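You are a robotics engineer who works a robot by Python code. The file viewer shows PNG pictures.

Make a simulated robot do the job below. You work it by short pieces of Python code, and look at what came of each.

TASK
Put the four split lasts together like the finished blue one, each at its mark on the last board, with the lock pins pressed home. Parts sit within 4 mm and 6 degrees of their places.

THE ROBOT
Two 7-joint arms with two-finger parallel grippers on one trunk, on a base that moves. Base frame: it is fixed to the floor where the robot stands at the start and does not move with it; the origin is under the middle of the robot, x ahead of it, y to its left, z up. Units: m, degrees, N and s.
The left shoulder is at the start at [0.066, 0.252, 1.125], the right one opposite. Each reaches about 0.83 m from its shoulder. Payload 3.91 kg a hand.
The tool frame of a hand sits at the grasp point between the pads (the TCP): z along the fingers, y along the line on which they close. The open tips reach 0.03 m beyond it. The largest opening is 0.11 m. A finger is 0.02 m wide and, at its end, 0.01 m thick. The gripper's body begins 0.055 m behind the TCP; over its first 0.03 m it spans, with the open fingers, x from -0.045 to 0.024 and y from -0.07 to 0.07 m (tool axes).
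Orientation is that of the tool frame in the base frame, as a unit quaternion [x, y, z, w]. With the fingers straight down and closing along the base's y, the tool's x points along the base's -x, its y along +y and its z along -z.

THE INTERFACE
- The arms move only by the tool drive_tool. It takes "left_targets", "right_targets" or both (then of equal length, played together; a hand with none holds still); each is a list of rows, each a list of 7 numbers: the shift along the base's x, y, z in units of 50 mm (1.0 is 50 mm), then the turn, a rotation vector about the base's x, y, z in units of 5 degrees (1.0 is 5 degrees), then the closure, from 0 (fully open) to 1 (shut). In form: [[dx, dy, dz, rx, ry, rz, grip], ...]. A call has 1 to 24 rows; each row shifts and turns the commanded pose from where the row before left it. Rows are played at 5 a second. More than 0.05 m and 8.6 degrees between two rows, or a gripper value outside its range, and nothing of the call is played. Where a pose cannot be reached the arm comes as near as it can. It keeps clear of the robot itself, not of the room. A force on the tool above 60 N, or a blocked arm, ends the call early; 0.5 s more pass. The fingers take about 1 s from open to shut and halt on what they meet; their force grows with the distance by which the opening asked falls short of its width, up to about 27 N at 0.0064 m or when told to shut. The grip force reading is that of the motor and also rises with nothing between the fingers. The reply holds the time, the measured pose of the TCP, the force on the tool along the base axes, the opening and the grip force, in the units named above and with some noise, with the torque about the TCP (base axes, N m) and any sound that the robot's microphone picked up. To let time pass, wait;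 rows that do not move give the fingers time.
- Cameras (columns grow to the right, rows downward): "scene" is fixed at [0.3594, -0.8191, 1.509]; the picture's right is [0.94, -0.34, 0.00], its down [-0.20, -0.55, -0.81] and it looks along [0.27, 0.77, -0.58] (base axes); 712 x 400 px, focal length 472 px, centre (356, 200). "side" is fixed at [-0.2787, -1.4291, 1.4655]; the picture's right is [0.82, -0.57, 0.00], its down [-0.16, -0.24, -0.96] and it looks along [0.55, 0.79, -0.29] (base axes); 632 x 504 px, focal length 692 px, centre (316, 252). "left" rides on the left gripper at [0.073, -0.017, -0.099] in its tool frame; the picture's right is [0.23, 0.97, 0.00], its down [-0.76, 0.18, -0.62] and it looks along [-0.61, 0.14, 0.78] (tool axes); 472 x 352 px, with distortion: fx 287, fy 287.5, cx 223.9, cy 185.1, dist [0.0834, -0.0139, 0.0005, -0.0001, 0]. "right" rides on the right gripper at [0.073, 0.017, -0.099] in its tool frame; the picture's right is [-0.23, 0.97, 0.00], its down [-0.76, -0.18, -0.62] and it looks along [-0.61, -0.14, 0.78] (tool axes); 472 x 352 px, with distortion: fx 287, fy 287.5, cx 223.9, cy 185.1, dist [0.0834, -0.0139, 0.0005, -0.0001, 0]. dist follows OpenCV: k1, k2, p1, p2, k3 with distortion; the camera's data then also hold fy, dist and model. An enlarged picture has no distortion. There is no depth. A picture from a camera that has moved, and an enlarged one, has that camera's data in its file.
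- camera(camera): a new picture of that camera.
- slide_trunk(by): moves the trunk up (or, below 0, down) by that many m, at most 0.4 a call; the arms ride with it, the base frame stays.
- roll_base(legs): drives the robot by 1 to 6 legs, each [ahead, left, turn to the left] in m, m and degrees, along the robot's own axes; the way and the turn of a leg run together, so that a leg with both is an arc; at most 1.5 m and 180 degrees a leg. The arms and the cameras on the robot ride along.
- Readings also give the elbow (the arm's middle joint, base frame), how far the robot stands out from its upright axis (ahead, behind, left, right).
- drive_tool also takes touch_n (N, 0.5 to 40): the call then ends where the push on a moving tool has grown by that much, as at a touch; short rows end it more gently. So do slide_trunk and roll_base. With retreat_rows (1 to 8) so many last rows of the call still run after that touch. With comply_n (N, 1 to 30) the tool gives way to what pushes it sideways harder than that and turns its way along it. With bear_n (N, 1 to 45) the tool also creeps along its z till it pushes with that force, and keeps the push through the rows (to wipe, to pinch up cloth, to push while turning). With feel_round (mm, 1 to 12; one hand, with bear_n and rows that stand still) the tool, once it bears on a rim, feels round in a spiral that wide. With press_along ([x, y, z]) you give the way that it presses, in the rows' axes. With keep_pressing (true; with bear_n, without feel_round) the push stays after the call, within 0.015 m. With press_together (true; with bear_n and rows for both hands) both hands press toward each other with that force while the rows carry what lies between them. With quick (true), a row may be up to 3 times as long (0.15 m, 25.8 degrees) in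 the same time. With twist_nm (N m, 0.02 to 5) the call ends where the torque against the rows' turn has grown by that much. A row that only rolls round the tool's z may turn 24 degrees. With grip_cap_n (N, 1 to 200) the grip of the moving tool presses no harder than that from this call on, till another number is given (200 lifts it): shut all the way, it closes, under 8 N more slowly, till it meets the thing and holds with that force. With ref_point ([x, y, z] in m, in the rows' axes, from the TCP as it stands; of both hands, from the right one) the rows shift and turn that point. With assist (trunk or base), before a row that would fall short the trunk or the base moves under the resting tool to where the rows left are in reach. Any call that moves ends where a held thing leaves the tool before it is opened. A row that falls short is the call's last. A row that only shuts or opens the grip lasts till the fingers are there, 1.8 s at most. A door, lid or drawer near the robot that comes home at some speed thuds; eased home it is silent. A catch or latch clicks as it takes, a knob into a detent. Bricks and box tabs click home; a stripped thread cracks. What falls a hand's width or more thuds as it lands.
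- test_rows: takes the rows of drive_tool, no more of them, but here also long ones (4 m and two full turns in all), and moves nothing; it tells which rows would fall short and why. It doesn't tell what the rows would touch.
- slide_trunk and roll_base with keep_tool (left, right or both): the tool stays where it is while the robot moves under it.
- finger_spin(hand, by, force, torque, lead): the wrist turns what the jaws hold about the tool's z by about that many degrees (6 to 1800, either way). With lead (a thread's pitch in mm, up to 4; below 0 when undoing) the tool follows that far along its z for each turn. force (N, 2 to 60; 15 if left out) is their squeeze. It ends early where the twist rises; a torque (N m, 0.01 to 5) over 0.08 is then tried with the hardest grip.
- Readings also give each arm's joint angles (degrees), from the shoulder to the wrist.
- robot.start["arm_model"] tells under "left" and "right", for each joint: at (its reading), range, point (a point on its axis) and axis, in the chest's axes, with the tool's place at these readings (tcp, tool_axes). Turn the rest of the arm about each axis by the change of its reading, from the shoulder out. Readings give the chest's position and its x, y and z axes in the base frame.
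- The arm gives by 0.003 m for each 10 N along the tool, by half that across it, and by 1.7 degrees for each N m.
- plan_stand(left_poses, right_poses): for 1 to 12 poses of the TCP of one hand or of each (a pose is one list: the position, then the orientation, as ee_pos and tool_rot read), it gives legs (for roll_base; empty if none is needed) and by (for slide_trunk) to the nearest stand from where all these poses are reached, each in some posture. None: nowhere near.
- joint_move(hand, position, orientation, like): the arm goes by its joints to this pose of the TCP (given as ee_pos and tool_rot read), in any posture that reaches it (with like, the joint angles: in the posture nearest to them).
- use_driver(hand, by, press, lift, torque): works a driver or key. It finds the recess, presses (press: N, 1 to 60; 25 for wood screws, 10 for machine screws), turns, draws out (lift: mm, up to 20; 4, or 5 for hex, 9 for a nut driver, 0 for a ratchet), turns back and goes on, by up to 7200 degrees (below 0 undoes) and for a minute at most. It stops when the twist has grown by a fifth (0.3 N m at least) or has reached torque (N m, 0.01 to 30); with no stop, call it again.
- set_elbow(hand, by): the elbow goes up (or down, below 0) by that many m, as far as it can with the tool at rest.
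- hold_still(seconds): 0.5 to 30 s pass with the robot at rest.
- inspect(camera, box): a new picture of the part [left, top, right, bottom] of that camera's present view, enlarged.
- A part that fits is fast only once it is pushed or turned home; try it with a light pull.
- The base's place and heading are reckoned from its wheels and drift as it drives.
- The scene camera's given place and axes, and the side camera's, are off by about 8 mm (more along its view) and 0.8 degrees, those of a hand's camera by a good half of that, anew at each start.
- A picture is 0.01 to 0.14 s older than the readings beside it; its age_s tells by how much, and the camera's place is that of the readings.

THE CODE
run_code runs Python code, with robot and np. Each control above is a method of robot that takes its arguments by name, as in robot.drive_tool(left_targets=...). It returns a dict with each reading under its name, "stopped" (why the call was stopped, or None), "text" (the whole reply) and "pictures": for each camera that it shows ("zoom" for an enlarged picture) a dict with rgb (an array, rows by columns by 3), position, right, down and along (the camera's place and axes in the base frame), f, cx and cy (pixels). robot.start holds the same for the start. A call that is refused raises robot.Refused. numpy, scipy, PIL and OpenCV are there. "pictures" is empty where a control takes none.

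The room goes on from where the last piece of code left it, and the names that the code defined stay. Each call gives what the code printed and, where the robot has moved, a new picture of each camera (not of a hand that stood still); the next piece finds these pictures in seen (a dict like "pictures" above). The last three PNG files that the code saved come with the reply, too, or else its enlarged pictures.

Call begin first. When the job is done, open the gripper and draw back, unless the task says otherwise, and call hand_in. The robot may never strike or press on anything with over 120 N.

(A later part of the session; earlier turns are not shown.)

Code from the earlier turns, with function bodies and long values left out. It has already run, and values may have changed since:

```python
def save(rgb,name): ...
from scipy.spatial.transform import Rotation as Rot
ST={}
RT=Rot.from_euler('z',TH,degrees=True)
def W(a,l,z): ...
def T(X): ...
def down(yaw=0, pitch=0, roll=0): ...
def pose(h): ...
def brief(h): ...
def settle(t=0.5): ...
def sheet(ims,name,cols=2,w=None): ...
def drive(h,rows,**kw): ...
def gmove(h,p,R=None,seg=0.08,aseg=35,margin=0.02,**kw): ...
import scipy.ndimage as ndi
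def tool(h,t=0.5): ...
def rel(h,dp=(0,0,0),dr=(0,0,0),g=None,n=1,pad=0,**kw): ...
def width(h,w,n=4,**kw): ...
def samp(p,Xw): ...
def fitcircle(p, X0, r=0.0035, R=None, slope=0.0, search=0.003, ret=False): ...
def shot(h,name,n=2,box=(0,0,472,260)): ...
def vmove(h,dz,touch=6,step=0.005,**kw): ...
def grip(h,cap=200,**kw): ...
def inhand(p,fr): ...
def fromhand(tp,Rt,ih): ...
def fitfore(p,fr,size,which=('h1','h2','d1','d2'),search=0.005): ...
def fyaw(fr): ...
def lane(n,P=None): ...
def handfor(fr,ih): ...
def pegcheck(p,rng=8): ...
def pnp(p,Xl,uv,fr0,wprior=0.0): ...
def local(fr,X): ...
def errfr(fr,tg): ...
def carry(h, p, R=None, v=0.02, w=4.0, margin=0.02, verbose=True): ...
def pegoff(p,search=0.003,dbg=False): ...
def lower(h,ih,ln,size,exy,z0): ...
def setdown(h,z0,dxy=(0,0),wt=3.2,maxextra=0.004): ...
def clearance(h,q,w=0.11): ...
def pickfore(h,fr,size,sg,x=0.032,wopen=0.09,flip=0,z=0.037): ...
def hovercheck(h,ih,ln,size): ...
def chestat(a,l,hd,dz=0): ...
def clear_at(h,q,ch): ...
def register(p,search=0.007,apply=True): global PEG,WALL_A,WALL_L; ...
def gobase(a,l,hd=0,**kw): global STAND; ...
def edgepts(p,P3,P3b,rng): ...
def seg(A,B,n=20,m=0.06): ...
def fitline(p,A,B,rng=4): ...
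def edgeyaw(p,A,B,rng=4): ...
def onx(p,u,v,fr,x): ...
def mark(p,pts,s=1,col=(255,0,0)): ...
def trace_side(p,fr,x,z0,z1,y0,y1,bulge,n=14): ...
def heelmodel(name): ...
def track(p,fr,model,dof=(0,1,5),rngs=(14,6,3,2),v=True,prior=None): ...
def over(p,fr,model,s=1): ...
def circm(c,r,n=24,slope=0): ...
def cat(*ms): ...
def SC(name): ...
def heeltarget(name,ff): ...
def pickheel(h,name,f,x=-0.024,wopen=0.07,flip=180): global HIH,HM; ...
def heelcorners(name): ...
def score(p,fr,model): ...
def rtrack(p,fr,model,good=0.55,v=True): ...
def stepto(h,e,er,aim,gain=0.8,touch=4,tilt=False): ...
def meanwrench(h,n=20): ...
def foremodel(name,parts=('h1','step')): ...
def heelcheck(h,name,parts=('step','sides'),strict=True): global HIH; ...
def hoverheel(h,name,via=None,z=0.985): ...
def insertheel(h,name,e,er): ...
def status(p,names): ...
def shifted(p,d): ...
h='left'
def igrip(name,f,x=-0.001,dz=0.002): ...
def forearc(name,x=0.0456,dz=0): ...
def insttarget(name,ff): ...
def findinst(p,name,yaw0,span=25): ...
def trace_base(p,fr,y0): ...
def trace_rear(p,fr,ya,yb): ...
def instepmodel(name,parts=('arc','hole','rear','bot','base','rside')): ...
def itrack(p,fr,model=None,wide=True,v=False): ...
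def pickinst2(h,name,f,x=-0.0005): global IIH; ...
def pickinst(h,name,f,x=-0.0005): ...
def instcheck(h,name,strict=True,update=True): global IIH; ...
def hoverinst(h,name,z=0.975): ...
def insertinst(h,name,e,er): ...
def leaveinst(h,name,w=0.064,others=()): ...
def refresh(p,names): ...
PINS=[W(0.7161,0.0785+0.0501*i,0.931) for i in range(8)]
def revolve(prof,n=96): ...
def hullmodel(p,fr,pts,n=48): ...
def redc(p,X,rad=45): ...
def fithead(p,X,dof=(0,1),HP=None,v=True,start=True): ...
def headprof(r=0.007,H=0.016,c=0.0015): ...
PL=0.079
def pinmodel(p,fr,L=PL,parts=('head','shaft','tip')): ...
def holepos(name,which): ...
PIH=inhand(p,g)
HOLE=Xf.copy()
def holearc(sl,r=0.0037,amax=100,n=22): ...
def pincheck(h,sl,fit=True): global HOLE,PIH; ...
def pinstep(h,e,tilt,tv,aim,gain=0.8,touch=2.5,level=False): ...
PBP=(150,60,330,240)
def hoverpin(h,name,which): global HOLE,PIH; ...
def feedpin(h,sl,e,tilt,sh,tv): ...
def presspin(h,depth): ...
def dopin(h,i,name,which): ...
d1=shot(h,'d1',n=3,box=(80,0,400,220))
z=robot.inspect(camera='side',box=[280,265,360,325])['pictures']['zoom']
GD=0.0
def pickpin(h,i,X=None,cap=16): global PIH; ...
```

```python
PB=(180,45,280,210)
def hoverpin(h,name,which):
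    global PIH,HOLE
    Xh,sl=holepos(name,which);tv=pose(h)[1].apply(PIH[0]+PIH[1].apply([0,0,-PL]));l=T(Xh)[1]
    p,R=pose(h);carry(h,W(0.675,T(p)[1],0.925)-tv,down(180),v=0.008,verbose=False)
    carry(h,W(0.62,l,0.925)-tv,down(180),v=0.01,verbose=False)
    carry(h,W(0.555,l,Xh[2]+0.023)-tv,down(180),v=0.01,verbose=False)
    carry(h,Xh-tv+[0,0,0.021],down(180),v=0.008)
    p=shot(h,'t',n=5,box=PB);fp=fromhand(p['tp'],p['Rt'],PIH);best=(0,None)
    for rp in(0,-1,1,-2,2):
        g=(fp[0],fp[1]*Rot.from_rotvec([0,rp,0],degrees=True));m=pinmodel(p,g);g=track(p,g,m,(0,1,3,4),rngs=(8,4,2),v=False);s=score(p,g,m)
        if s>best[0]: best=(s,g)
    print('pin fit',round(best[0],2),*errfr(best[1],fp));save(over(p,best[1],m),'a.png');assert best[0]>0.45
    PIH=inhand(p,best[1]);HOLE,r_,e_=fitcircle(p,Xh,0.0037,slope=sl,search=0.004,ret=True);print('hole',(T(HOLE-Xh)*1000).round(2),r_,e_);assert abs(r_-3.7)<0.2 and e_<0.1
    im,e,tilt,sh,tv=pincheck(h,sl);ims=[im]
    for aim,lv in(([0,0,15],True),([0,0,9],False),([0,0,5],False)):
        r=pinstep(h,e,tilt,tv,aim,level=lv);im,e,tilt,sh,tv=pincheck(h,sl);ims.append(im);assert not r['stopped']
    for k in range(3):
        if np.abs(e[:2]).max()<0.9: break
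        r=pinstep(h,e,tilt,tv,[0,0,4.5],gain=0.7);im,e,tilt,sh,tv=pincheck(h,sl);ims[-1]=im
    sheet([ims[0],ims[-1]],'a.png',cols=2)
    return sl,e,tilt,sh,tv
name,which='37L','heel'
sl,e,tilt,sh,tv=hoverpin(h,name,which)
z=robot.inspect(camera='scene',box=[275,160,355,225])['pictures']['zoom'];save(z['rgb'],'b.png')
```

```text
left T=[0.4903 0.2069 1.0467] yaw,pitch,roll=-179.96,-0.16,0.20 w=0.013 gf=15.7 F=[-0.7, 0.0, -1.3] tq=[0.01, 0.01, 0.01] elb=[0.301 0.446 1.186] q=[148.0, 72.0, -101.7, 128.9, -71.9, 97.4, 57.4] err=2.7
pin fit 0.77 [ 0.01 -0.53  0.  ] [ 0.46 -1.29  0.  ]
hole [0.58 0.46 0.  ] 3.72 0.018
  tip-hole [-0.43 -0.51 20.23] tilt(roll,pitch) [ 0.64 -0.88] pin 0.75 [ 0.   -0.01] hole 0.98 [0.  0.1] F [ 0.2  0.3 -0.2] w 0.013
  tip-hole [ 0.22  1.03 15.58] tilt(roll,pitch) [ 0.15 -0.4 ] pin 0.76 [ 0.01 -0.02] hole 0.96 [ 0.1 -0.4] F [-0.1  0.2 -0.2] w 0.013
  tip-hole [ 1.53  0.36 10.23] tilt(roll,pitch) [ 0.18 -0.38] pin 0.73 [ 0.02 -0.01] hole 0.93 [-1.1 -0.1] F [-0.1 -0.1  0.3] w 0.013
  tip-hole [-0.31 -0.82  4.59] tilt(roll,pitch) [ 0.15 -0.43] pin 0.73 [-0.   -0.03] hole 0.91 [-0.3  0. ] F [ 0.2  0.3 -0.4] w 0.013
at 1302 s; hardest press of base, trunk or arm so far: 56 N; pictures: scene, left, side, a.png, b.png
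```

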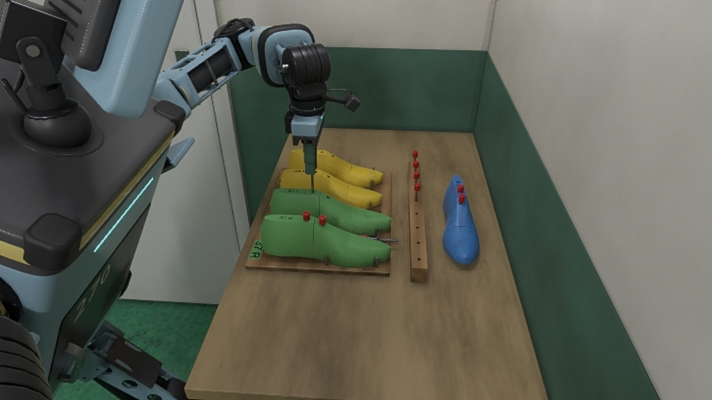

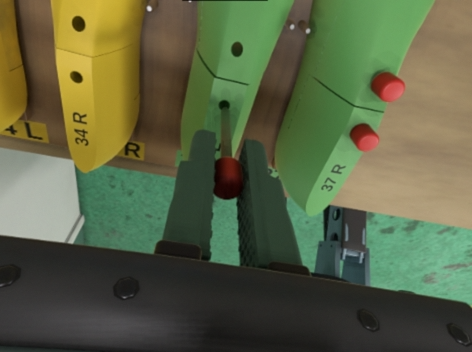

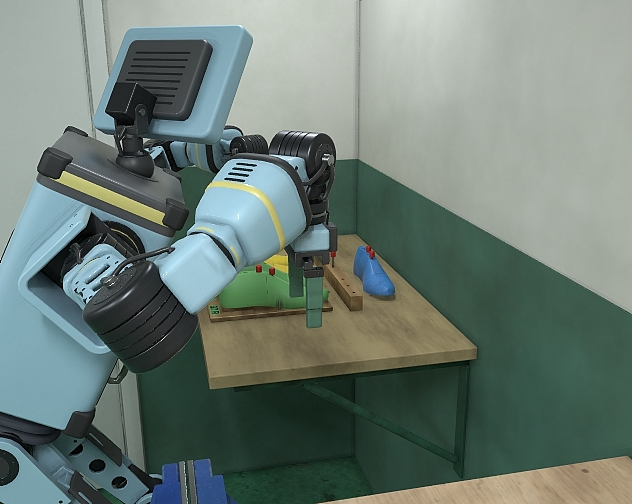

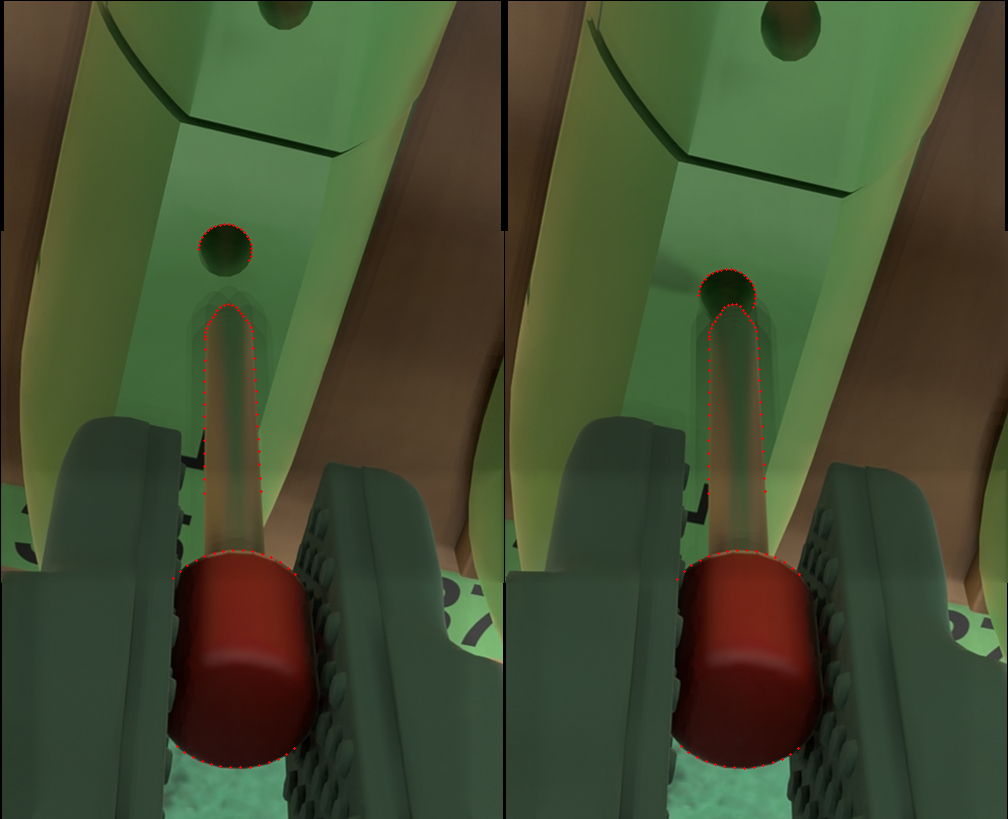

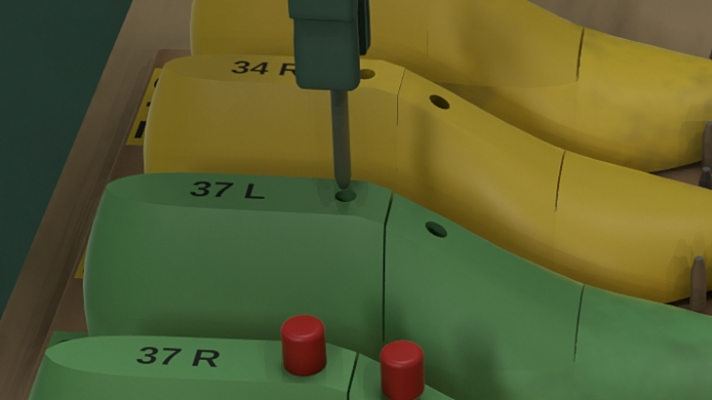

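```python
def feedpin(h,sl,e,tilt,sh,tv):
    ims=[]
    for aim in ([0,0,-3],[0,0,-11]):
        r=pinstep(h,e,tilt,tv,aim,gain=0.6,touch=3);im,e,tilt,sh,tv=pincheck(h,sl,fit=False);ims.append(im)
        if r['stopped'] or np.abs(ST[h+'_mean force']).max()>3: sheet(ims[-2:],'a.png');return False,e
    n=0
    while e[2]>-32:
        r=pinstep(h,e*[sh>0.75,sh>0.75,1],tilt,tv,[0,0,max(e[2]-6,-35)],gain=0.4,touch=14);im,e,tilt,sh,tv=pincheck(h,sl,fit=False);ims.append(im)
        F=np.array(ST[h+'_mean force'])
        if r['stopped'] or np.abs(F[:2]).max()>3 or F[2]>13: sheet(ims[-2:],'a.png');return False,e
        if F[2]>4.5: break
    sheet(ims[-2:],'a.png');return e[2]<-20,e
def presspin(h,depth):
    width(h,0.026,n=5,grip_cap_n=200);settle(0.5)
    p=shot(h,'t',n=4,box=PBP);best=(0,None)
    for dz in range(40,60,2):
        fr=(HOLE+[0,0,dz/1000],RT);m=hullmodel(p,fr,revolve(headprof()));fr=track(p,fr,m,(0,1),rngs=(8,3,1.5),v=False);s=score(p,fr,m)-0.1*np.linalg.norm((fr[0]-HOLE)[:2])*1000
        if s>best[0]: best=(s,dz)
    print('top after release ~',best[1],round(best[0],2),'was',round(depth+79,1))
    top=HOLE+[0,0,max(0.052,depth/1000+PL)]
    r=rel(h,np.r_[HOLE[:2],top[2]+0.029+0.009]-p['tp'],np.degrees((down(180)*p['Rt'].inv()).as_rotvec()),n=12,touch_n=4);assert not r['stopped']
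    width(h,0.0,n=4,grip_cap_n=10);assert ST[h+'_gripper_width']<0.003
    p,R=tool(h);snapz=None;log=[]
    rel(h,np.r_[(HOLE-p)[:2]*0.7,-0.003],n=2,touch_n=4)
    for i in range(22):
        r=rel(h,(0,0,-0.0035),n=3,pad=2,touch_n=22);F=T(np.array(ST[h+'_mean force']));z=pose(h)[0][2];log.append((round(float(1000*(z-0.029-HOLE[2])),1),*F.round(1).tolist()))
        if 'snap' in r['text'] or 'click' in r['text']: snapz=z
        if r['stopped'] or F[2]>17 or np.abs(F[:2]).max()>5: break
    print(log);print('snap at',snapz,'end',z)
    rel(h,(0,0,0.012),n=5);vmove(h,0.025,touch=5)
    return snapz is not None
okk,e=feedpin(h,sl,e,tilt,sh,tv);assert okk
print(presspin(h,e[2]))
z=robot.inspect(camera='scene',box=[265,165,375,245])['pictures']['zoom'];save(z['rgb'],'b.png')
```

```text
tip-hole [-0.75  0.46 -3.74] tilt(roll,pitch) [ 0.16 -0.43] pin 0.76 [ 0.03 -0.01] hole 0.93 [-0.  -0.5] F [ 0.   0.1 -0.3] w 0.013
  tip-hole [ 0.64  0.78 -9.31] tilt(roll,pitch) [ 0.1  -0.39] pin 0.72 [0.55 0.1 ] hole 0.56 [-0.4  0.9] F [-0.   0.4 -0.3] w 0.013
  tip-hole [  0.47   0.59 -15.84] tilt(roll,pitch) [ 0.13 -0.38] pin 0.56 [0.83 0.18] hole 0.66 [-0.3  0.3] F [ 0.1  0.3 -0.1] w 0.013
  tip-hole [ -0.3    0.12 -23.08] tilt(roll,pitch) [ 0.08 -0.39] pin 0.47 [0.81 0.16] hole 0.96 [0.2 0.3] F [ 0.2  0.3 -0.1] w 0.013
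  tip-hole [ -0.2   -0.06 -27.14] tilt(roll,pitch) [ 0.08 -0.51] pin 0.45 [ 1.1  -0.19] hole 0.89 [-0.2  0. ] F [-0.1  0.4  1.9] w 0.013
  tip-hole [  0.94   0.02 -33.11] tilt(roll,pitch) [ 0.18 -0.55] pin 0.41 [ 0.1  -0.18] hole 0.83 [-0.  -0.5] F [-0.4 -0.2  2.8] w 0.013
width 0.0263 gf 0.2 F [-0.2, -0.9, -0.5]
top after release ~ 48 0.38 was 45.9
width 0.0 gf 4.8 F [-0.1, -0.5, 0.4]
  >> None ['heard: snap']
[(54.6, 0.2, -0.0, -0.0), (49.8, 0.0, 0.1, -0.5), (49.5, -0.7, 0.2, 3.7), (45.8, -0.5, -0.2, 7.6), (41.8, -0.3, -1.1, 7.8), (39.2, -0.2, -0.5, 8.2), (35.4, -0.3, 0.1, 7.4), (32.7, -0.3, -0.6, 8.0), (27.3, -0.9, -0.9, 8.2), (24.2, 0.0, -0.9, 8.3), (20.4, -0.6, -1.0, 8.2), (17.0, -0.2, -0.7, 8.0), (14.3, -0.8, -1.7, 11.7), (14.2, -1.1, -0.7, 20.0)]
snap at 0.992 end 0.9919
left T=[0.492  0.2084 1.0219] yaw,pitch,roll=-179.85,-0.04,0.23 w=0.0 gf=4.3 F=[-0.1, 0.0, -0.2] tq=[-0.03, -0.02, 0.01] elb=[0.301 0.45  1.181] q=[147.7, 72.8, -105.4, 130.1, -74.8, 94.4, 56.9]
True
at 1341 s; hardest press of base, trunk or arm so far: 56 N; pictures: scene, left, side, a.png, b.png
```

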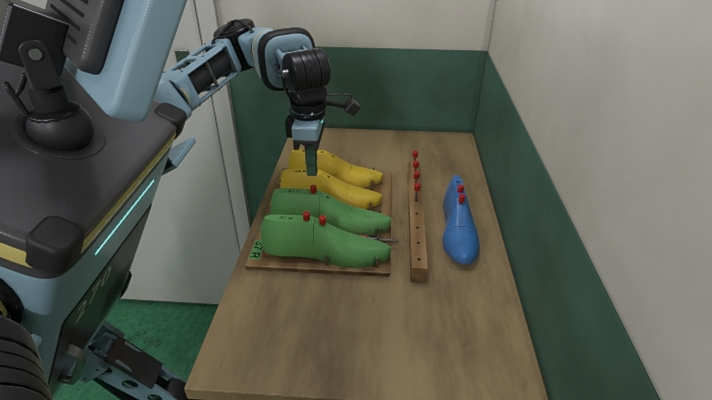

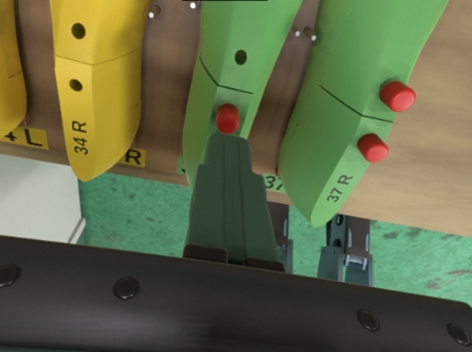

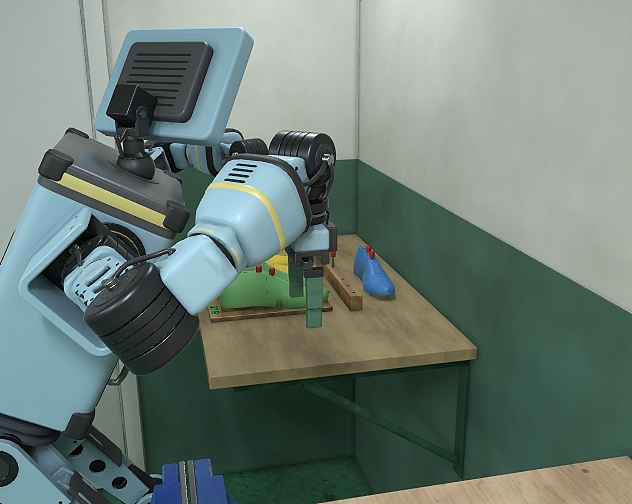

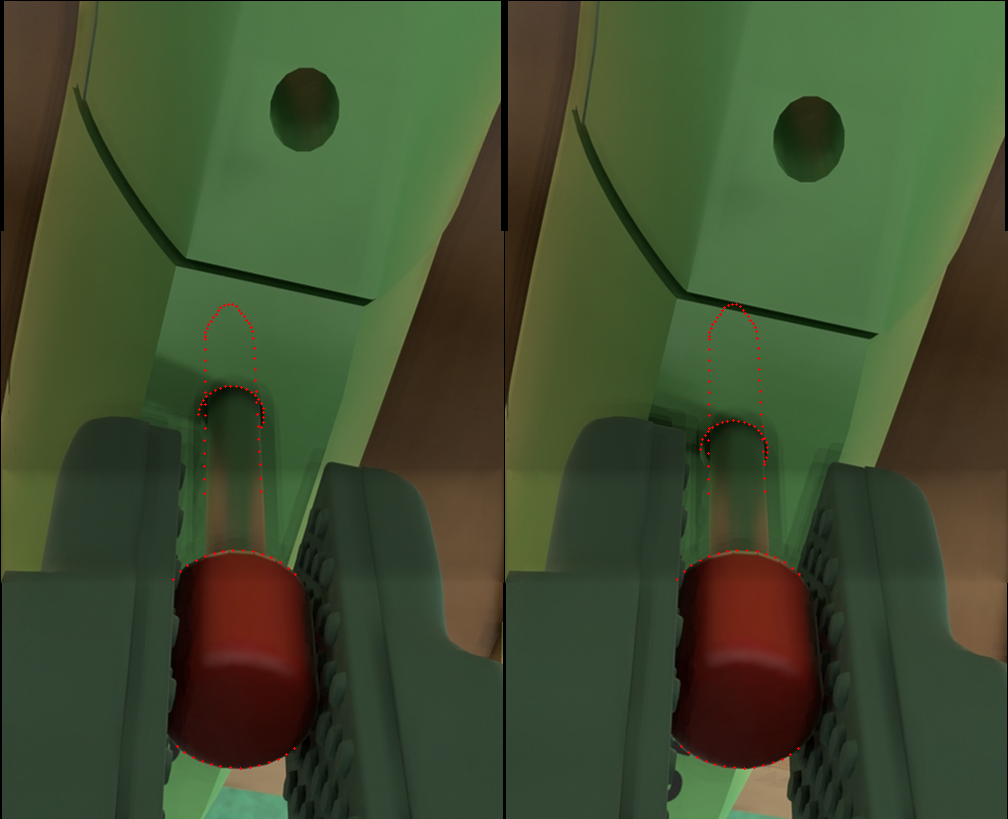

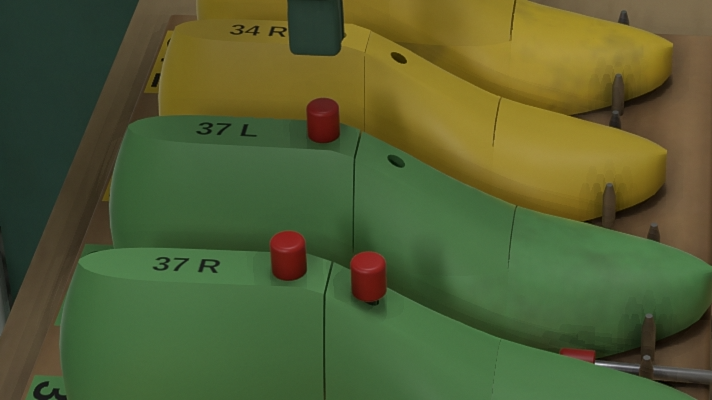

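```python
print(dopin(h,4,'34R','heel'))
z=robot.inspect(camera='scene',box=[265,140,385,230])['pictures']['zoom'];save(z['rgb'],'b.png')
```

```text
left T=[0.7141 0.2793 1.009 ] yaw,pitch,roll=-179.85,0.02,-0.11 w=0.0 gf=4.6 F=[-0.4, 0.0, 0.0] tq=[0.0, 0.01, -0.02] elb=[0.417 0.37  1.196] q=[136.6, 48.2, -108.5, 72.5, -76.9, 89.9, 22.4] err=2.2mm 0.19deg
width 0.0319 gf 0.0 F [-0.1, 0.5, 0.6]
head [0.7158 0.2784 0.931 ] d [-0.28 -0.49  0.  ] 0.73
  to head [-1.95  1.17 -2.98] 0.66
  to head [-0.23 -0.4  -0.51] 0.65
width 0.0131 gf 16.6 F [0.02, -0.19, -0.15] tq [0.01, -0.02, 0.0]
left T=[0.7142 0.2776 0.9515] yaw,pitch,roll=179.70,-0.11,-0.02 w=0.013 gf=16.2 F=[-0.2, 0.3, -0.3] tq=[0.01, -0.01, -0.01] elb=[0.42  0.373 1.168] q=[130.5, 49.1, -108.4, 74.3, -79.7, 84.0, 23.0]
head shift px [-2.4  2.8] 0.013
left T=[0.714  0.2792 0.9809] yaw,pitch,roll=179.70,0.02,-0.11 w=0.013 gf=16.6 F=[-0.6, -0.7, 0.3] tq=[-0.01, 0.0, -0.01] elb=[0.418 0.372 1.178] q=[132.8, 49.2, -106.9, 73.9, -79.2, 87.6, 22.8]
left T=[0.4868 0.3034 1.0433] yaw,pitch,roll=179.57,0.16,-0.20 w=0.013 gf=16.2 F=[0.3, -0.1, -0.8] tq=[-0.03, 0.01, 0.02] elb=[0.238 0.472 1.152] q=[147.4, 85.2, -100.8, 123.4, -77.4, 104.4, 39.2] err=2.5
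pin fit 0.74 [-0.13  0.09 -0.  ] [ 0.43 -1.42  0.  ]
hole [ 1.95 -0.19  0.  ] 3.73 0.018
  tip-hole [ 1.76  2.62 21.58] tilt(roll,pitch) [ 0.52 -1.38] pin 0.73 [ 0. -0.] hole 0.98 [0.  0.1] F [ 0.1 -0.2 -0.1] w 0.013
  tip-hole [ 0.56  0.2  16.4 ] tilt(roll,pitch) [-0.11 -0.44] pin 0.73 [ 0.02 -0.  ] hole 0.92 [-1.4 -1.3] F [-0.   0.1 -0.3] w 0.013
  tip-hole [ 0.22 -0.04  8.41] tilt(roll,pitch) [-0.08 -0.4 ] pin 0.7 [0. 0.] hole 0.92 [-2.2 -0.6] F [-0.2  0.  -0.1] w 0.013
  tip-hole [-0.02 -0.15  4.13] tilt(roll,pitch) [-0.1  -0.41] pin 0.68 [0.01 0.  ] hole 0.94 [-0.9 -1.6] F [ 0.4 -0.1 -0.4] w 0.013
  tip-hole [ 0.59  0.21 -1.48] tilt(roll,pitch) [-0.07 -0.38] pin 0.66 [0.31 0.08] hole 0.84 [-1.6 -0.4] F [-0.1 -0.3 -0.1] w 0.013
  tip-hole [ -0.54  -0.59 -12.79] tilt(roll,pitch) [-0.08 -0.47] pin 0.64 [-0.41 -0.09] hole 0.92 [-0.7 -0.5] F [ 0.4  0.4 -0.4] w 0.013
  tip-hole [ -0.23  -0.44 -18.17] tilt(roll,pitch) [-0.1  -0.37] pin 0.51 [-0.29 -0.08] hole 0.88 [-2.1 -0.3] F [-0.   0.1 -0. ] w 0.013
  tip-hole [ -0.27  -0.59 -24.13] tilt(roll,pitch) [-0.18 -0.42] pin 0.43 [-0.42 -0.11] hole 0.87 [-1.5 -0.1] F [-0.4 -0.1 -0.2] w 0.013
  tip-hole [  0.24  -0.34 -28.89] tilt(roll,pitch) [ 0.01 -0.47] pin 0.37 [0.18 0.83] hole 0.91 [-1.6 -0.8] F [-0.   0.1  3.4] w 0.0131
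  tip-hole [  0.5   -0.06 -33.76] tilt(roll,pitch) [-0.09 -0.51] pin 0.39 [-0.53  0.44] hole 0.84 [-1.  -1.1] F [-0.7 -0.1  4. ] w 0.013
width 0.0261 gf 0.0 F [0.9, 0.9, 0.0]
top after release ~ 48 0.41 was 45.2
width 0.0 gf 4.6 F [0.6, -0.8, 0.0]
  >> None ['heard: snap']
[(52.1, 0.4, -0.3, -0.1), (48.7, 0.1, -0.2, 0.0), (48.2, -0.5, 0.3, 4.8), (45.6, -0.6, 0.6, 10.0), (41.8, -0.4, -0.1, 7.7), (37.8, -0.4, 0.1, 8.1), (33.6, -0.0, 0.1, 7.9), (29.6, -0.2, 0.5, 7.7), (28.1, -0.4, 0.5, 7.8), (24.2, -0.3, 0.5, 8.3), (20.1, -0.6, 0.4, 8.1), (16.6, -1.4, 0.9, 8.2), (16.0, -1.3, 1.4, 13.2), (15.9, -1.9, 2.5, 23.1)]
snap at 0.9864 end 0.9857
left T=[0.4867 0.3006 1.013 ] yaw,pitch,roll=179.93,0.11,0.02 w=0.0 gf=4.6 F=[0.1, -0.8, 0.5] tq=[-0.02, 0.02, -0.01] elb=[0.236 0.471 1.144] q=[138.8, 86.3, -97.3, 124.9, -80.7, 100.5, 39.6]
True
at 1419 s; hardest press of base, trunk or arm so far: 56 N; pictures: scene, left, side, c.png, a.png, b.png
```

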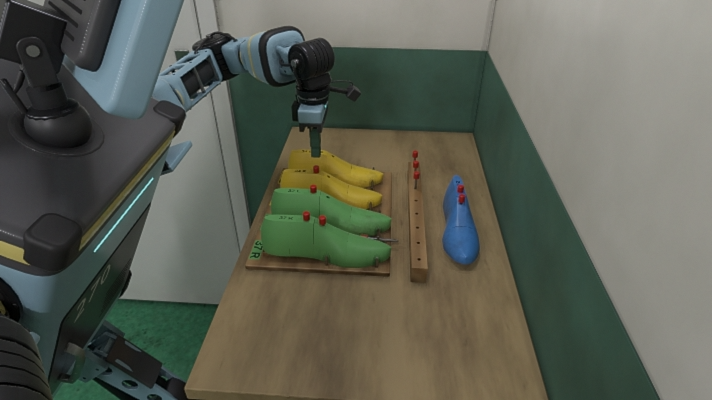

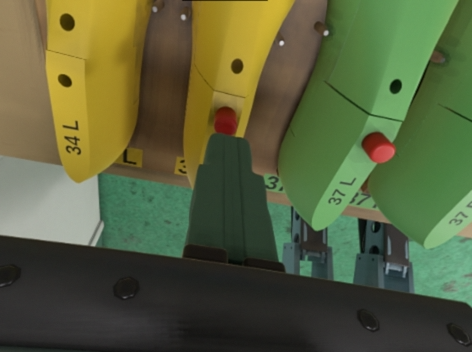

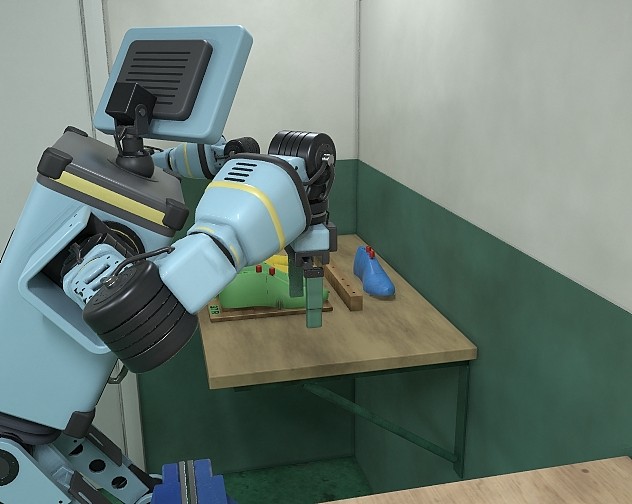

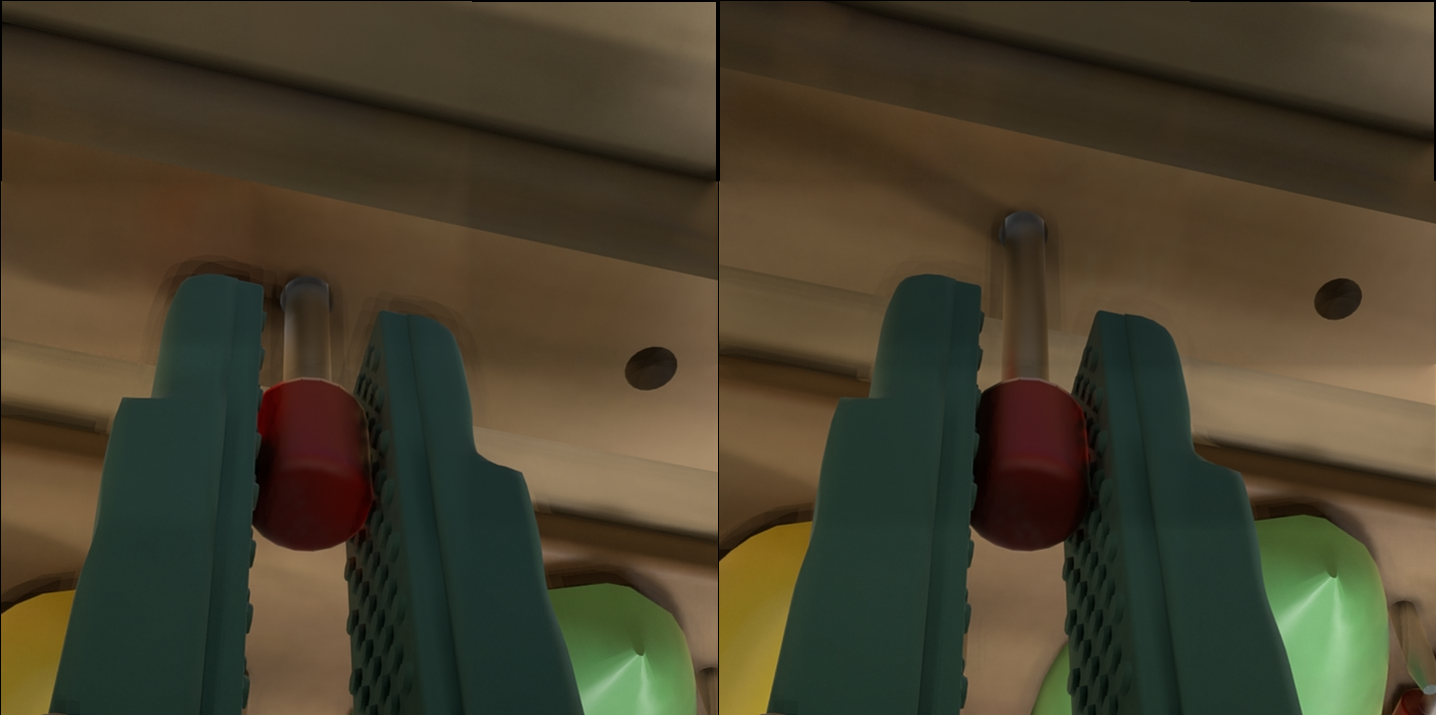

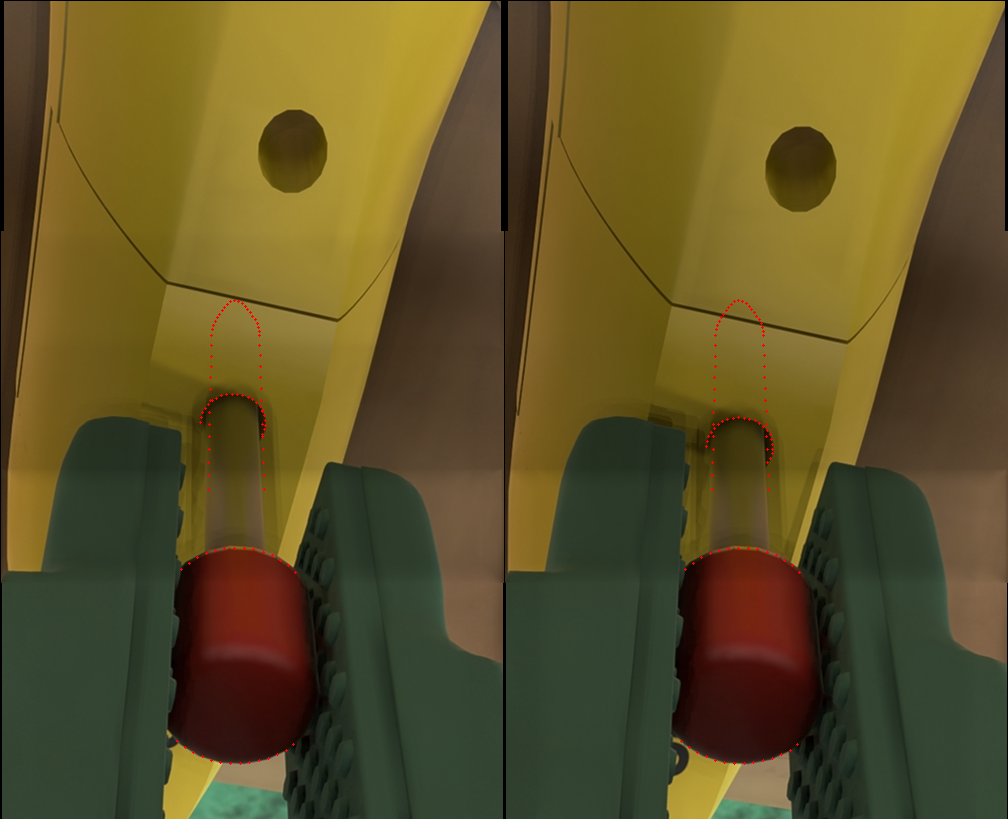

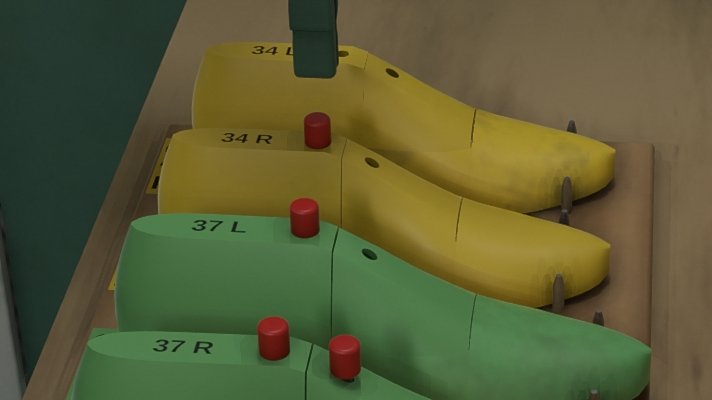

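```python
print(dopin(h,5,'34R','inst'))
z=robot.inspect(camera='scene',box=[265,140,385,230])['pictures']['zoom'];save(z['rgb'],'b.png');save(z['rgb'],'c.png')
```

```text
left T=[0.7144 0.329  1.009 ] yaw,pitch,roll=179.93,-0.09,-0.13 w=0.0 gf=4.9 F=[0.7, -0.1, 0.2] tq=[0.01, 0.03, 0.03] elb=[0.411 0.381 1.172] q=[129.9, 51.8, -97.9, 67.7, -83.9, 94.4, 15.7] err=2.0mm 0.18deg
width 0.0317 gf 0.0 F [0.0, -0.9, 0.9]
head [0.7159 0.3283 0.931 ] d [-0.17 -0.69  0.  ] 0.76
  to head [ 0.21  0.63 -2.59] 0.66
  to head [-0.2  -0.61 -0.75] 0.62
width 0.0133 gf 13.9 F [0.16, 0.09, -0.1] tq [-0.02, 0.0, -0.02]
left T=[0.7136 0.3278 0.9519] yaw,pitch,roll=179.93,-0.09,-0.13 w=0.0133 gf=14.1 F=[-0.3, -1.1, -0.4] tq=[0.03, 0.0, -0.02] elb=[0.411 0.383 1.149] q=[124.3, 52.6, -99.6, 69.4, -84.9, 87.6, 16.3]
head shift px [-0.4  1.4] 0.0133
left T=[0.7135 0.3291 0.9808] yaw,pitch,roll=179.93,-0.09,-0.13 w=0.0133 gf=14.0 F=[0.3, -0.3, -0.2] tq=[0.04, -0.02, -0.02] elb=[0.412 0.388 1.162] q=[126.7, 52.4, -98.2, 69.0, -84.7, 91.2, 16.1]
left T=[0.5141 0.3023 1.0307] yaw,pitch,roll=-179.96,-0.07,-0.25 w=0.0133 gf=14.0 F=[0.5, 0.2, -0.1] tq=[-0.02, 0.0, 0.03] elb=[0.261 0.463 1.149] q=[133.4, 81.6, -90.2, 119.1, -80.5, 102.5, 38.6] err=0.5
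pin fit 0.72 [-0.21  0.29 -0.01] [ 0.61 -1.82  0.01]
hole [ 0.52 -0.56 -0.29] 3.72 0.016
  tip-hole [ 2.98  2.3  21.78] tilt(roll,pitch) [ 0.75 -1.88] pin 0.72 [-0.02 -0.01] hole 0.96 [-0.   0.1] F [-0.1 -0.   0.1] w 0.0133
  tip-hole [ 0.75  0.14 15.21] tilt(roll,pitch) [ 0.12 -0.45] pin 0.68 [0.06 0.04] hole 0.92 [-0.5 -0.2] F [ 0.3 -0.3  0. ] w 0.0133
  tip-hole [ 0.09 -0.57  8.56] tilt(roll,pitch) [ 0.11 -0.15] pin 0.67 [-0.3  -0.06] hole 0.93 [-0.2  0.1] F [-0.2 -0.1 -0.1] w 0.0133
  tip-hole [-0.62 -0.02  5.51] tilt(roll,pitch) [ 0.04 -0.22] pin 0.67 [ 0.01 -0.03] hole 0.89 [-0.1 -1.4] F [ 0.5  0.2 -0.2] w 0.0133
  tip-hole [-0.69  0.34 -2.69] tilt(roll,pitch) [ 0.06 -0.23] pin 0.74 [0.   0.01] hole 0.9 [-0.2 -0.3] F [-0.2  0.  -0.1] w 0.0133
  tip-hole [  0.6    0.39 -11.51] tilt(roll,pitch) [ 0.04 -0.22] pin 0.67 [0.08 0.03] hole 0.74 [-1.  -0.9] F [ 0.   0.4 -0.7] w 0.0133
  tip-hole [  0.29   0.22 -17.81] tilt(roll,pitch) [ 0.1  -0.21] pin 0.52 [-0.1  -0.01] hole 0.88 [0.3 0.2] F [-0.4  0.1  0. ] w 0.0133
  tip-hole [  0.39   0.11 -22.85] tilt(roll,pitch) [ 0.11 -0.26] pin 0.46 [-0.95  0.18] hole 0.88 [ 0.  -0.3] F [-0.   0.5  2.5] w 0.0133
  tip-hole [ -0.07   0.24 -28.12] tilt(roll,pitch) [ 0.13 -0.27] pin 0.44 [-1.05 -0.02] hole 0.84 [-1.  -0.4] F [ 0.5 -0.2  2.4] w 0.0133
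  tip-hole [  0.69  -0.1  -32.03] tilt(roll,pitch) [ 0.16 -0.36] pin 0.37 [-0.67  0.51] hole 0.88 [0.2 0.3] F [-0.6  0.1  9.9] w 0.0133
width 0.0262 gf 0.0 F [0.6, -0.5, 0.0]
top after release ~ 50 0.57 was 47.0
width 0.0004 gf 0.1 F [-0.2, 0.5, -0.3]
  >> None ['heard: snap']
[(51.1, -0.0, 0.4, -0.1), (51.0, -0.1, 0.7, 8.7), (47.6, -0.3, 0.4, 8.0), (44.8, -0.6, 0.8, 7.4), (39.2, -0.2, 0.7, 7.6), (36.1, -0.4, 1.0, 8.4), (32.8, -1.2, 0.7, 9.0), (29.5, -0.9, 0.5, 7.6), (25.3, -0.8, 0.3, 8.0), (22.4, -1.4, 0.8, 9.4), (19.8, -1.2, 1.2, 12.1), (19.6, -2.0, 1.9, 19.9)]
snap at 0.9807 end 0.9779
left T=[0.5136 0.3007 1.0068] yaw,pitch,roll=-179.96,0.29,0.29 w=0.0004 gf=0.1 F=[0.3, -0.7, -0.4] tq=[0.01, 0.02, -0.01] elb=[0.258 0.463 1.145] q=[126.4, 82.3, -87.2, 120.0, -82.7, 99.5, 38.4]
True
at 1494 s; hardest press of base, trunk or arm so far: 56 N; pictures: scene, left, side, a.png, b.png, c.png
```

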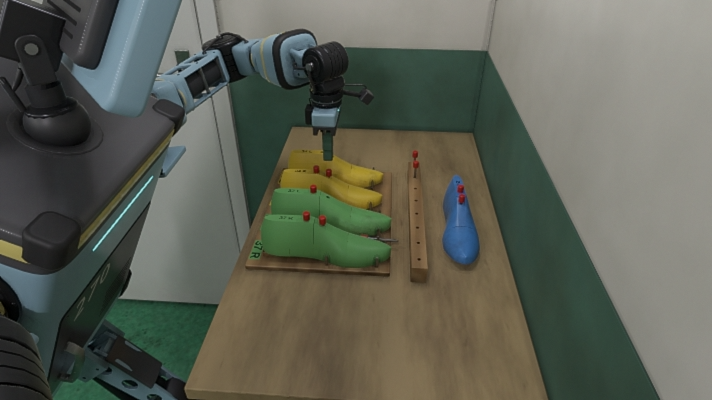

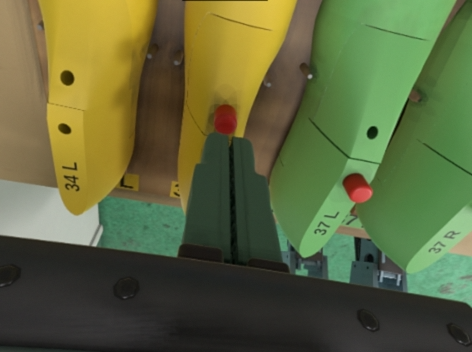

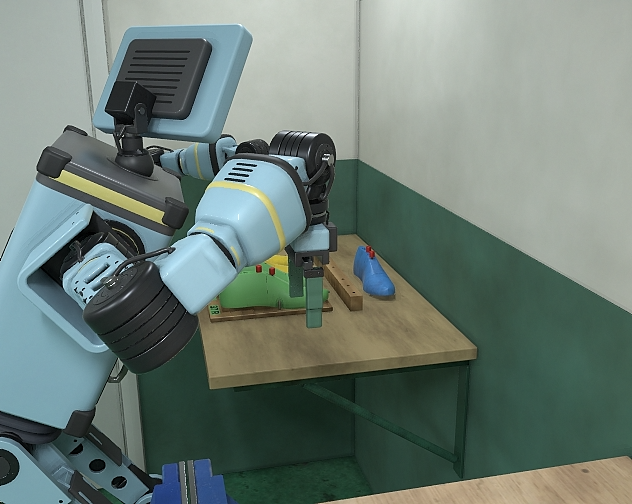

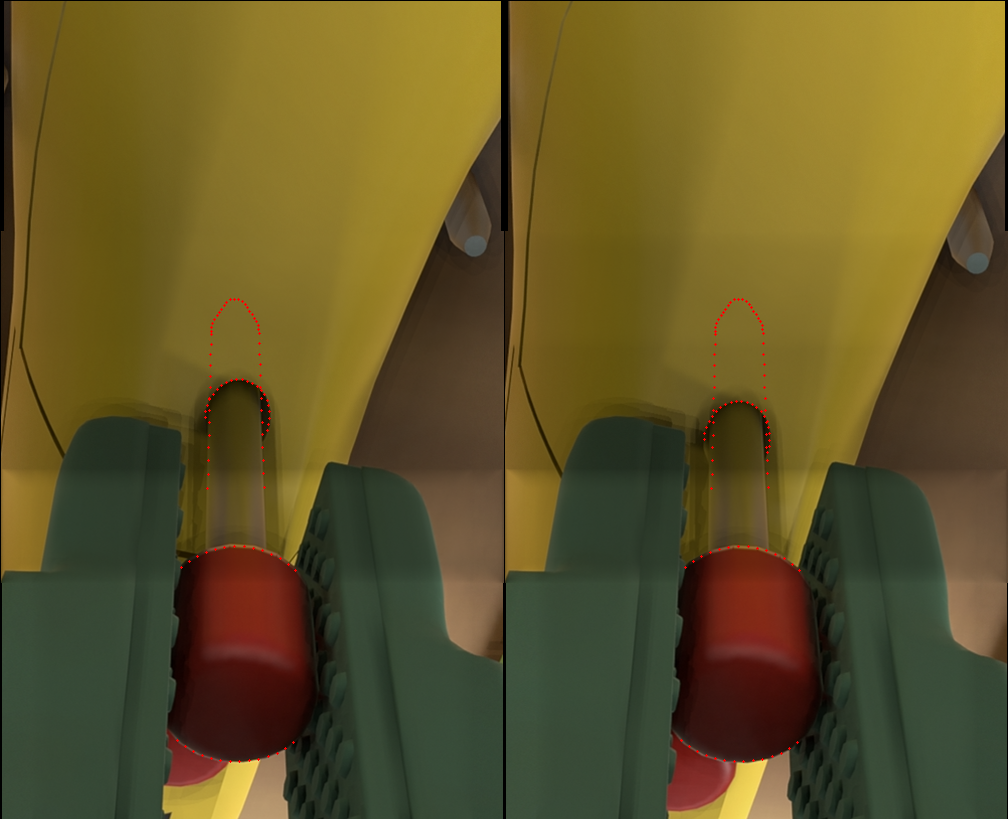

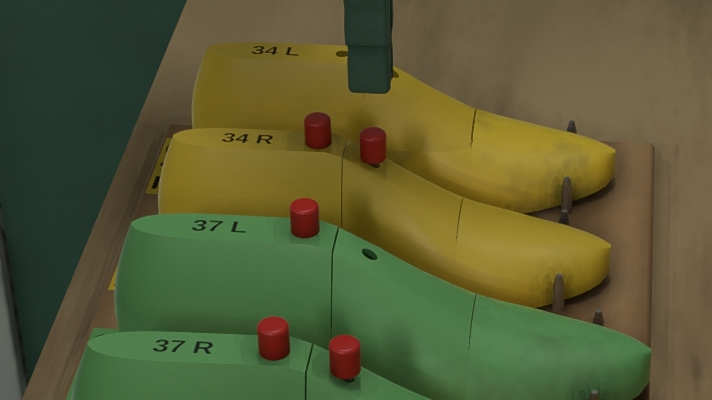

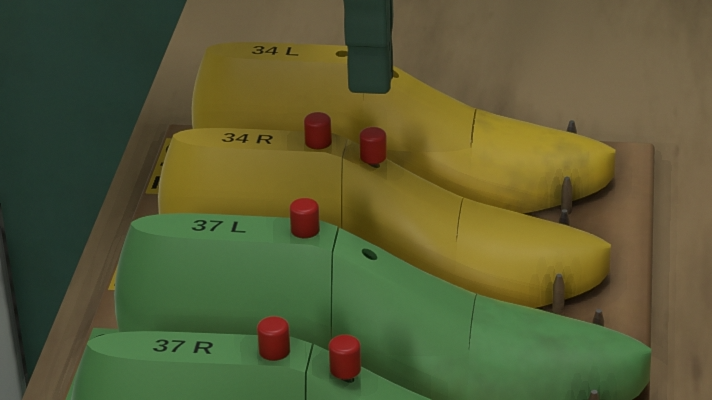

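```python
print(dopin(h,6,'34L','heel'))
z=robot.inspect(camera='scene',box=[270,130,390,220])['pictures']['zoom'];save(z['rgb'],'b.png')
```

```text
left T=[0.514  0.3001 1.0118] yaw,pitch,roll=179.93,-0.20,-0.16 w=0.0004 gf=0.1 F=[0.0, -0.5, -0.3] tq=[0.03, -0.01, 0.0] elb=[0.26  0.464 1.145] q=[126.8, 82.2, -86.6, 120.2, -82.7, 100.3, 38.8] err=0.7mm 0.27deg
left T=[0.7149 0.3803 1.0088] yaw,pitch,roll=179.93,-0.27,0.18 w=0.0004 gf=0.0 F=[-0.6, 0.5, -0.5] tq=[0.0, 0.01, 0.01] elb=[0.408 0.388 1.151] q=[124.3, 53.1, -86.7, 59.9, -90.7, 98.9, 6.9] err=2.1mm 0.33deg
width 0.0313 gf 0.2 F [1.3, -0.3, -0.2]
head [0.7158 0.3782 0.931 ] d [-0.34 -0.91  0.  ] 0.76
  to head [-0.05  1.28 -2.04] 0.59
  to head [ 0.02  0.72 -0.93] 0.58
width 0.013 gf 14.0 F [-0.07, -0.16, 0.21] tq [0.02, 0.0, -0.01]
left T=[0.7139 0.3779 0.953 ] yaw,pitch,roll=179.93,-0.43,-0.20 w=0.013 gf=14.6 F=[-0.4, 0.1, 0.6] tq=[-0.01, -0.03, 0.0] elb=[0.406 0.39  1.13 ] q=[117.5, 54.1, -87.4, 62.3, -91.5, 92.1, 8.2]
head shift px [-1.3  3.2] 0.013
left T=[0.7146 0.3785 0.9821] yaw,pitch,roll=179.93,-0.43,-0.20 w=0.013 gf=14.7 F=[1.0, -0.4, 1.1] tq=[-0.02, -0.01, 0.02] elb=[0.406 0.389 1.141] q=[120.1, 53.8, -86.4, 61.8, -91.7, 95.6, 8.0]
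left T=[0.4862 0.3925 1.0422] yaw,pitch,roll=179.93,-0.20,-0.16 w=0.013 gf=14.8 F=[-0.1, 0.5, 0.3] tq=[-0.04, 0.01, -0.01] elb=[0.201 0.474 1.136] q=[123.1, 92.1, -77.1, 112.5, -83.0, 107.0, 21.3] err=2.9
pin fit 0.78 [-0.18 -0.81 -0.01] [ 0.53 -1.64  0.01]
hole [ 0.19 -1.96  0.  ] 3.74 0.024
  tip-hole [ 2.1  -0.18 21.35] tilt(roll,pitch) [ 0.35 -1.56] pin 0.78 [ 0. -0.] hole 0.97 [ 0.1 -0. ] F [ 0.1  0.  -0.1] w 0.013
  tip-hole [ 0.08 -0.09 14.67] tilt(roll,pitch) [0.19 0.02] pin 0.76 [0.02 0.  ] hole 0.95 [0.2 0.8] F [ 0.2 -0.4 -0.2] w 0.013
  tip-hole [ 0.12 -0.04  8.99] tilt(roll,pitch) [0.2  0.07] pin 0.74 [-0.02 -0.01] hole 0.94 [0.6 1.1] F [-0.   0.2 -0.4] w 0.013
  tip-hole [-1.2  -0.21  3.62] tilt(roll,pitch) [0.22 0.06] pin 0.78 [0.02 0.  ] hole 0.94 [0.2 1.7] F [0.2 0.  0.2] w 0.013
  tip-hole [ 0.04 -0.13  5.03] tilt(roll,pitch) [ 0.15 -0.03] pin 0.78 [0. 0.] hole 0.96 [0.4 0.3] F [-0.2  0.   0.1] w 0.013
  tip-hole [ 0.56 -0.   -2.96] tilt(roll,pitch) [0.23 0.06] pin 0.78 [0.34 0.09] hole 0.92 [0.2 0.7] F [-0.   0.  -0.1] w 0.013
  tip-hole [  0.23  -0.05 -10.15] tilt(roll,pitch) [ 0.14 -0.03] pin 0.67 [0.   0.01] hole 0.92 [0.  1.2] F [ 0.3 -0.2 -0.3] w 0.013
  tip-hole [ -0.12   0.68 -15.89] tilt(roll,pitch) [0.17 0.04] pin 0.57 [0.13 0.05] hole 0.88 [0.4 0.9] F [ 0.1 -0.2 -0.4] w 0.013
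  tip-hole [ -0.27  -0.47 -22.32] tilt(roll,pitch) [0.17 0.07] pin 0.49 [0.   0.01] hole 0.88 [0.7 0.1] F [-0.  -0.2 -0.1] w 0.013
  tip-hole [  0.14  -0.42 -27.53] tilt(roll,pitch) [ 0.21 -0.06] pin 0.45 [0.25 0.4 ] hole 0.9 [0.6 1.4] F [-0.1  0.1  3.2] w 0.013
  tip-hole [  0.46  -0.56 -31.64] tilt(roll,pitch) [ 0.2  -0.05] pin 0.35 [-1.33  0.18] hole 0.83 [0.2 0.4] F [0.2 0.6 2.4] w 0.013
  tip-hole [  0.13  -0.66 -35.46] tilt(roll,pitch) [ 0.36 -0.1 ] pin 0.39 [-0.32  0.69] hole 0.77 [-0.   1.6] F [0.  0.9 7.1] w 0.0131
width 0.0262 gf 0.0 F [0.9, -0.8, 0.1]
top after release ~ 44 0.56 was 43.5
width 0.0 gf 0.8 F [-0.3, 0.9, -0.5]
  >> None ['heard: snap']
[(53.9, -0.3, 0.2, 0.1), (48.4, -0.2, -0.0, -0.2), (46.6, -0.1, 0.3, 2.3), (45.3, -0.4, 0.0, 8.2), (41.9, 0.0, -0.6, 8.0), (36.8, -0.0, -0.3, 8.1), (33.3, -0.1, 0.4, 8.2), (30.0, 0.2, 0.9, 8.0), (26.2, -0.1, 0.6, 7.4), (22.4, -0.6, 0.5, 7.9), (19.7, 0.1, 1.3, 8.1), (16.4, -0.7, 0.5, 8.2), (14.1, -1.1, -0.5, 13.9), (14.0, -1.2, 0.8, 21.7)]
snap at 0.9862 end 0.9838
left T=[0.4859 0.395  1.0131] yaw,pitch,roll=179.81,-0.00,0.00 w=0.0 gf=0.6 F=[0.7, 0.5, 0.5] tq=[0.0, -0.01, 0.03] elb=[0.193 0.476 1.137] q=[115.3, 93.7, -74.8, 113.9, -84.5, 102.0, 20.7]
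True
at 1575 s; hardest press of base, trunk or arm so far: 56 N; pictures: scene, left, side, c.png, a.png, b.png
```

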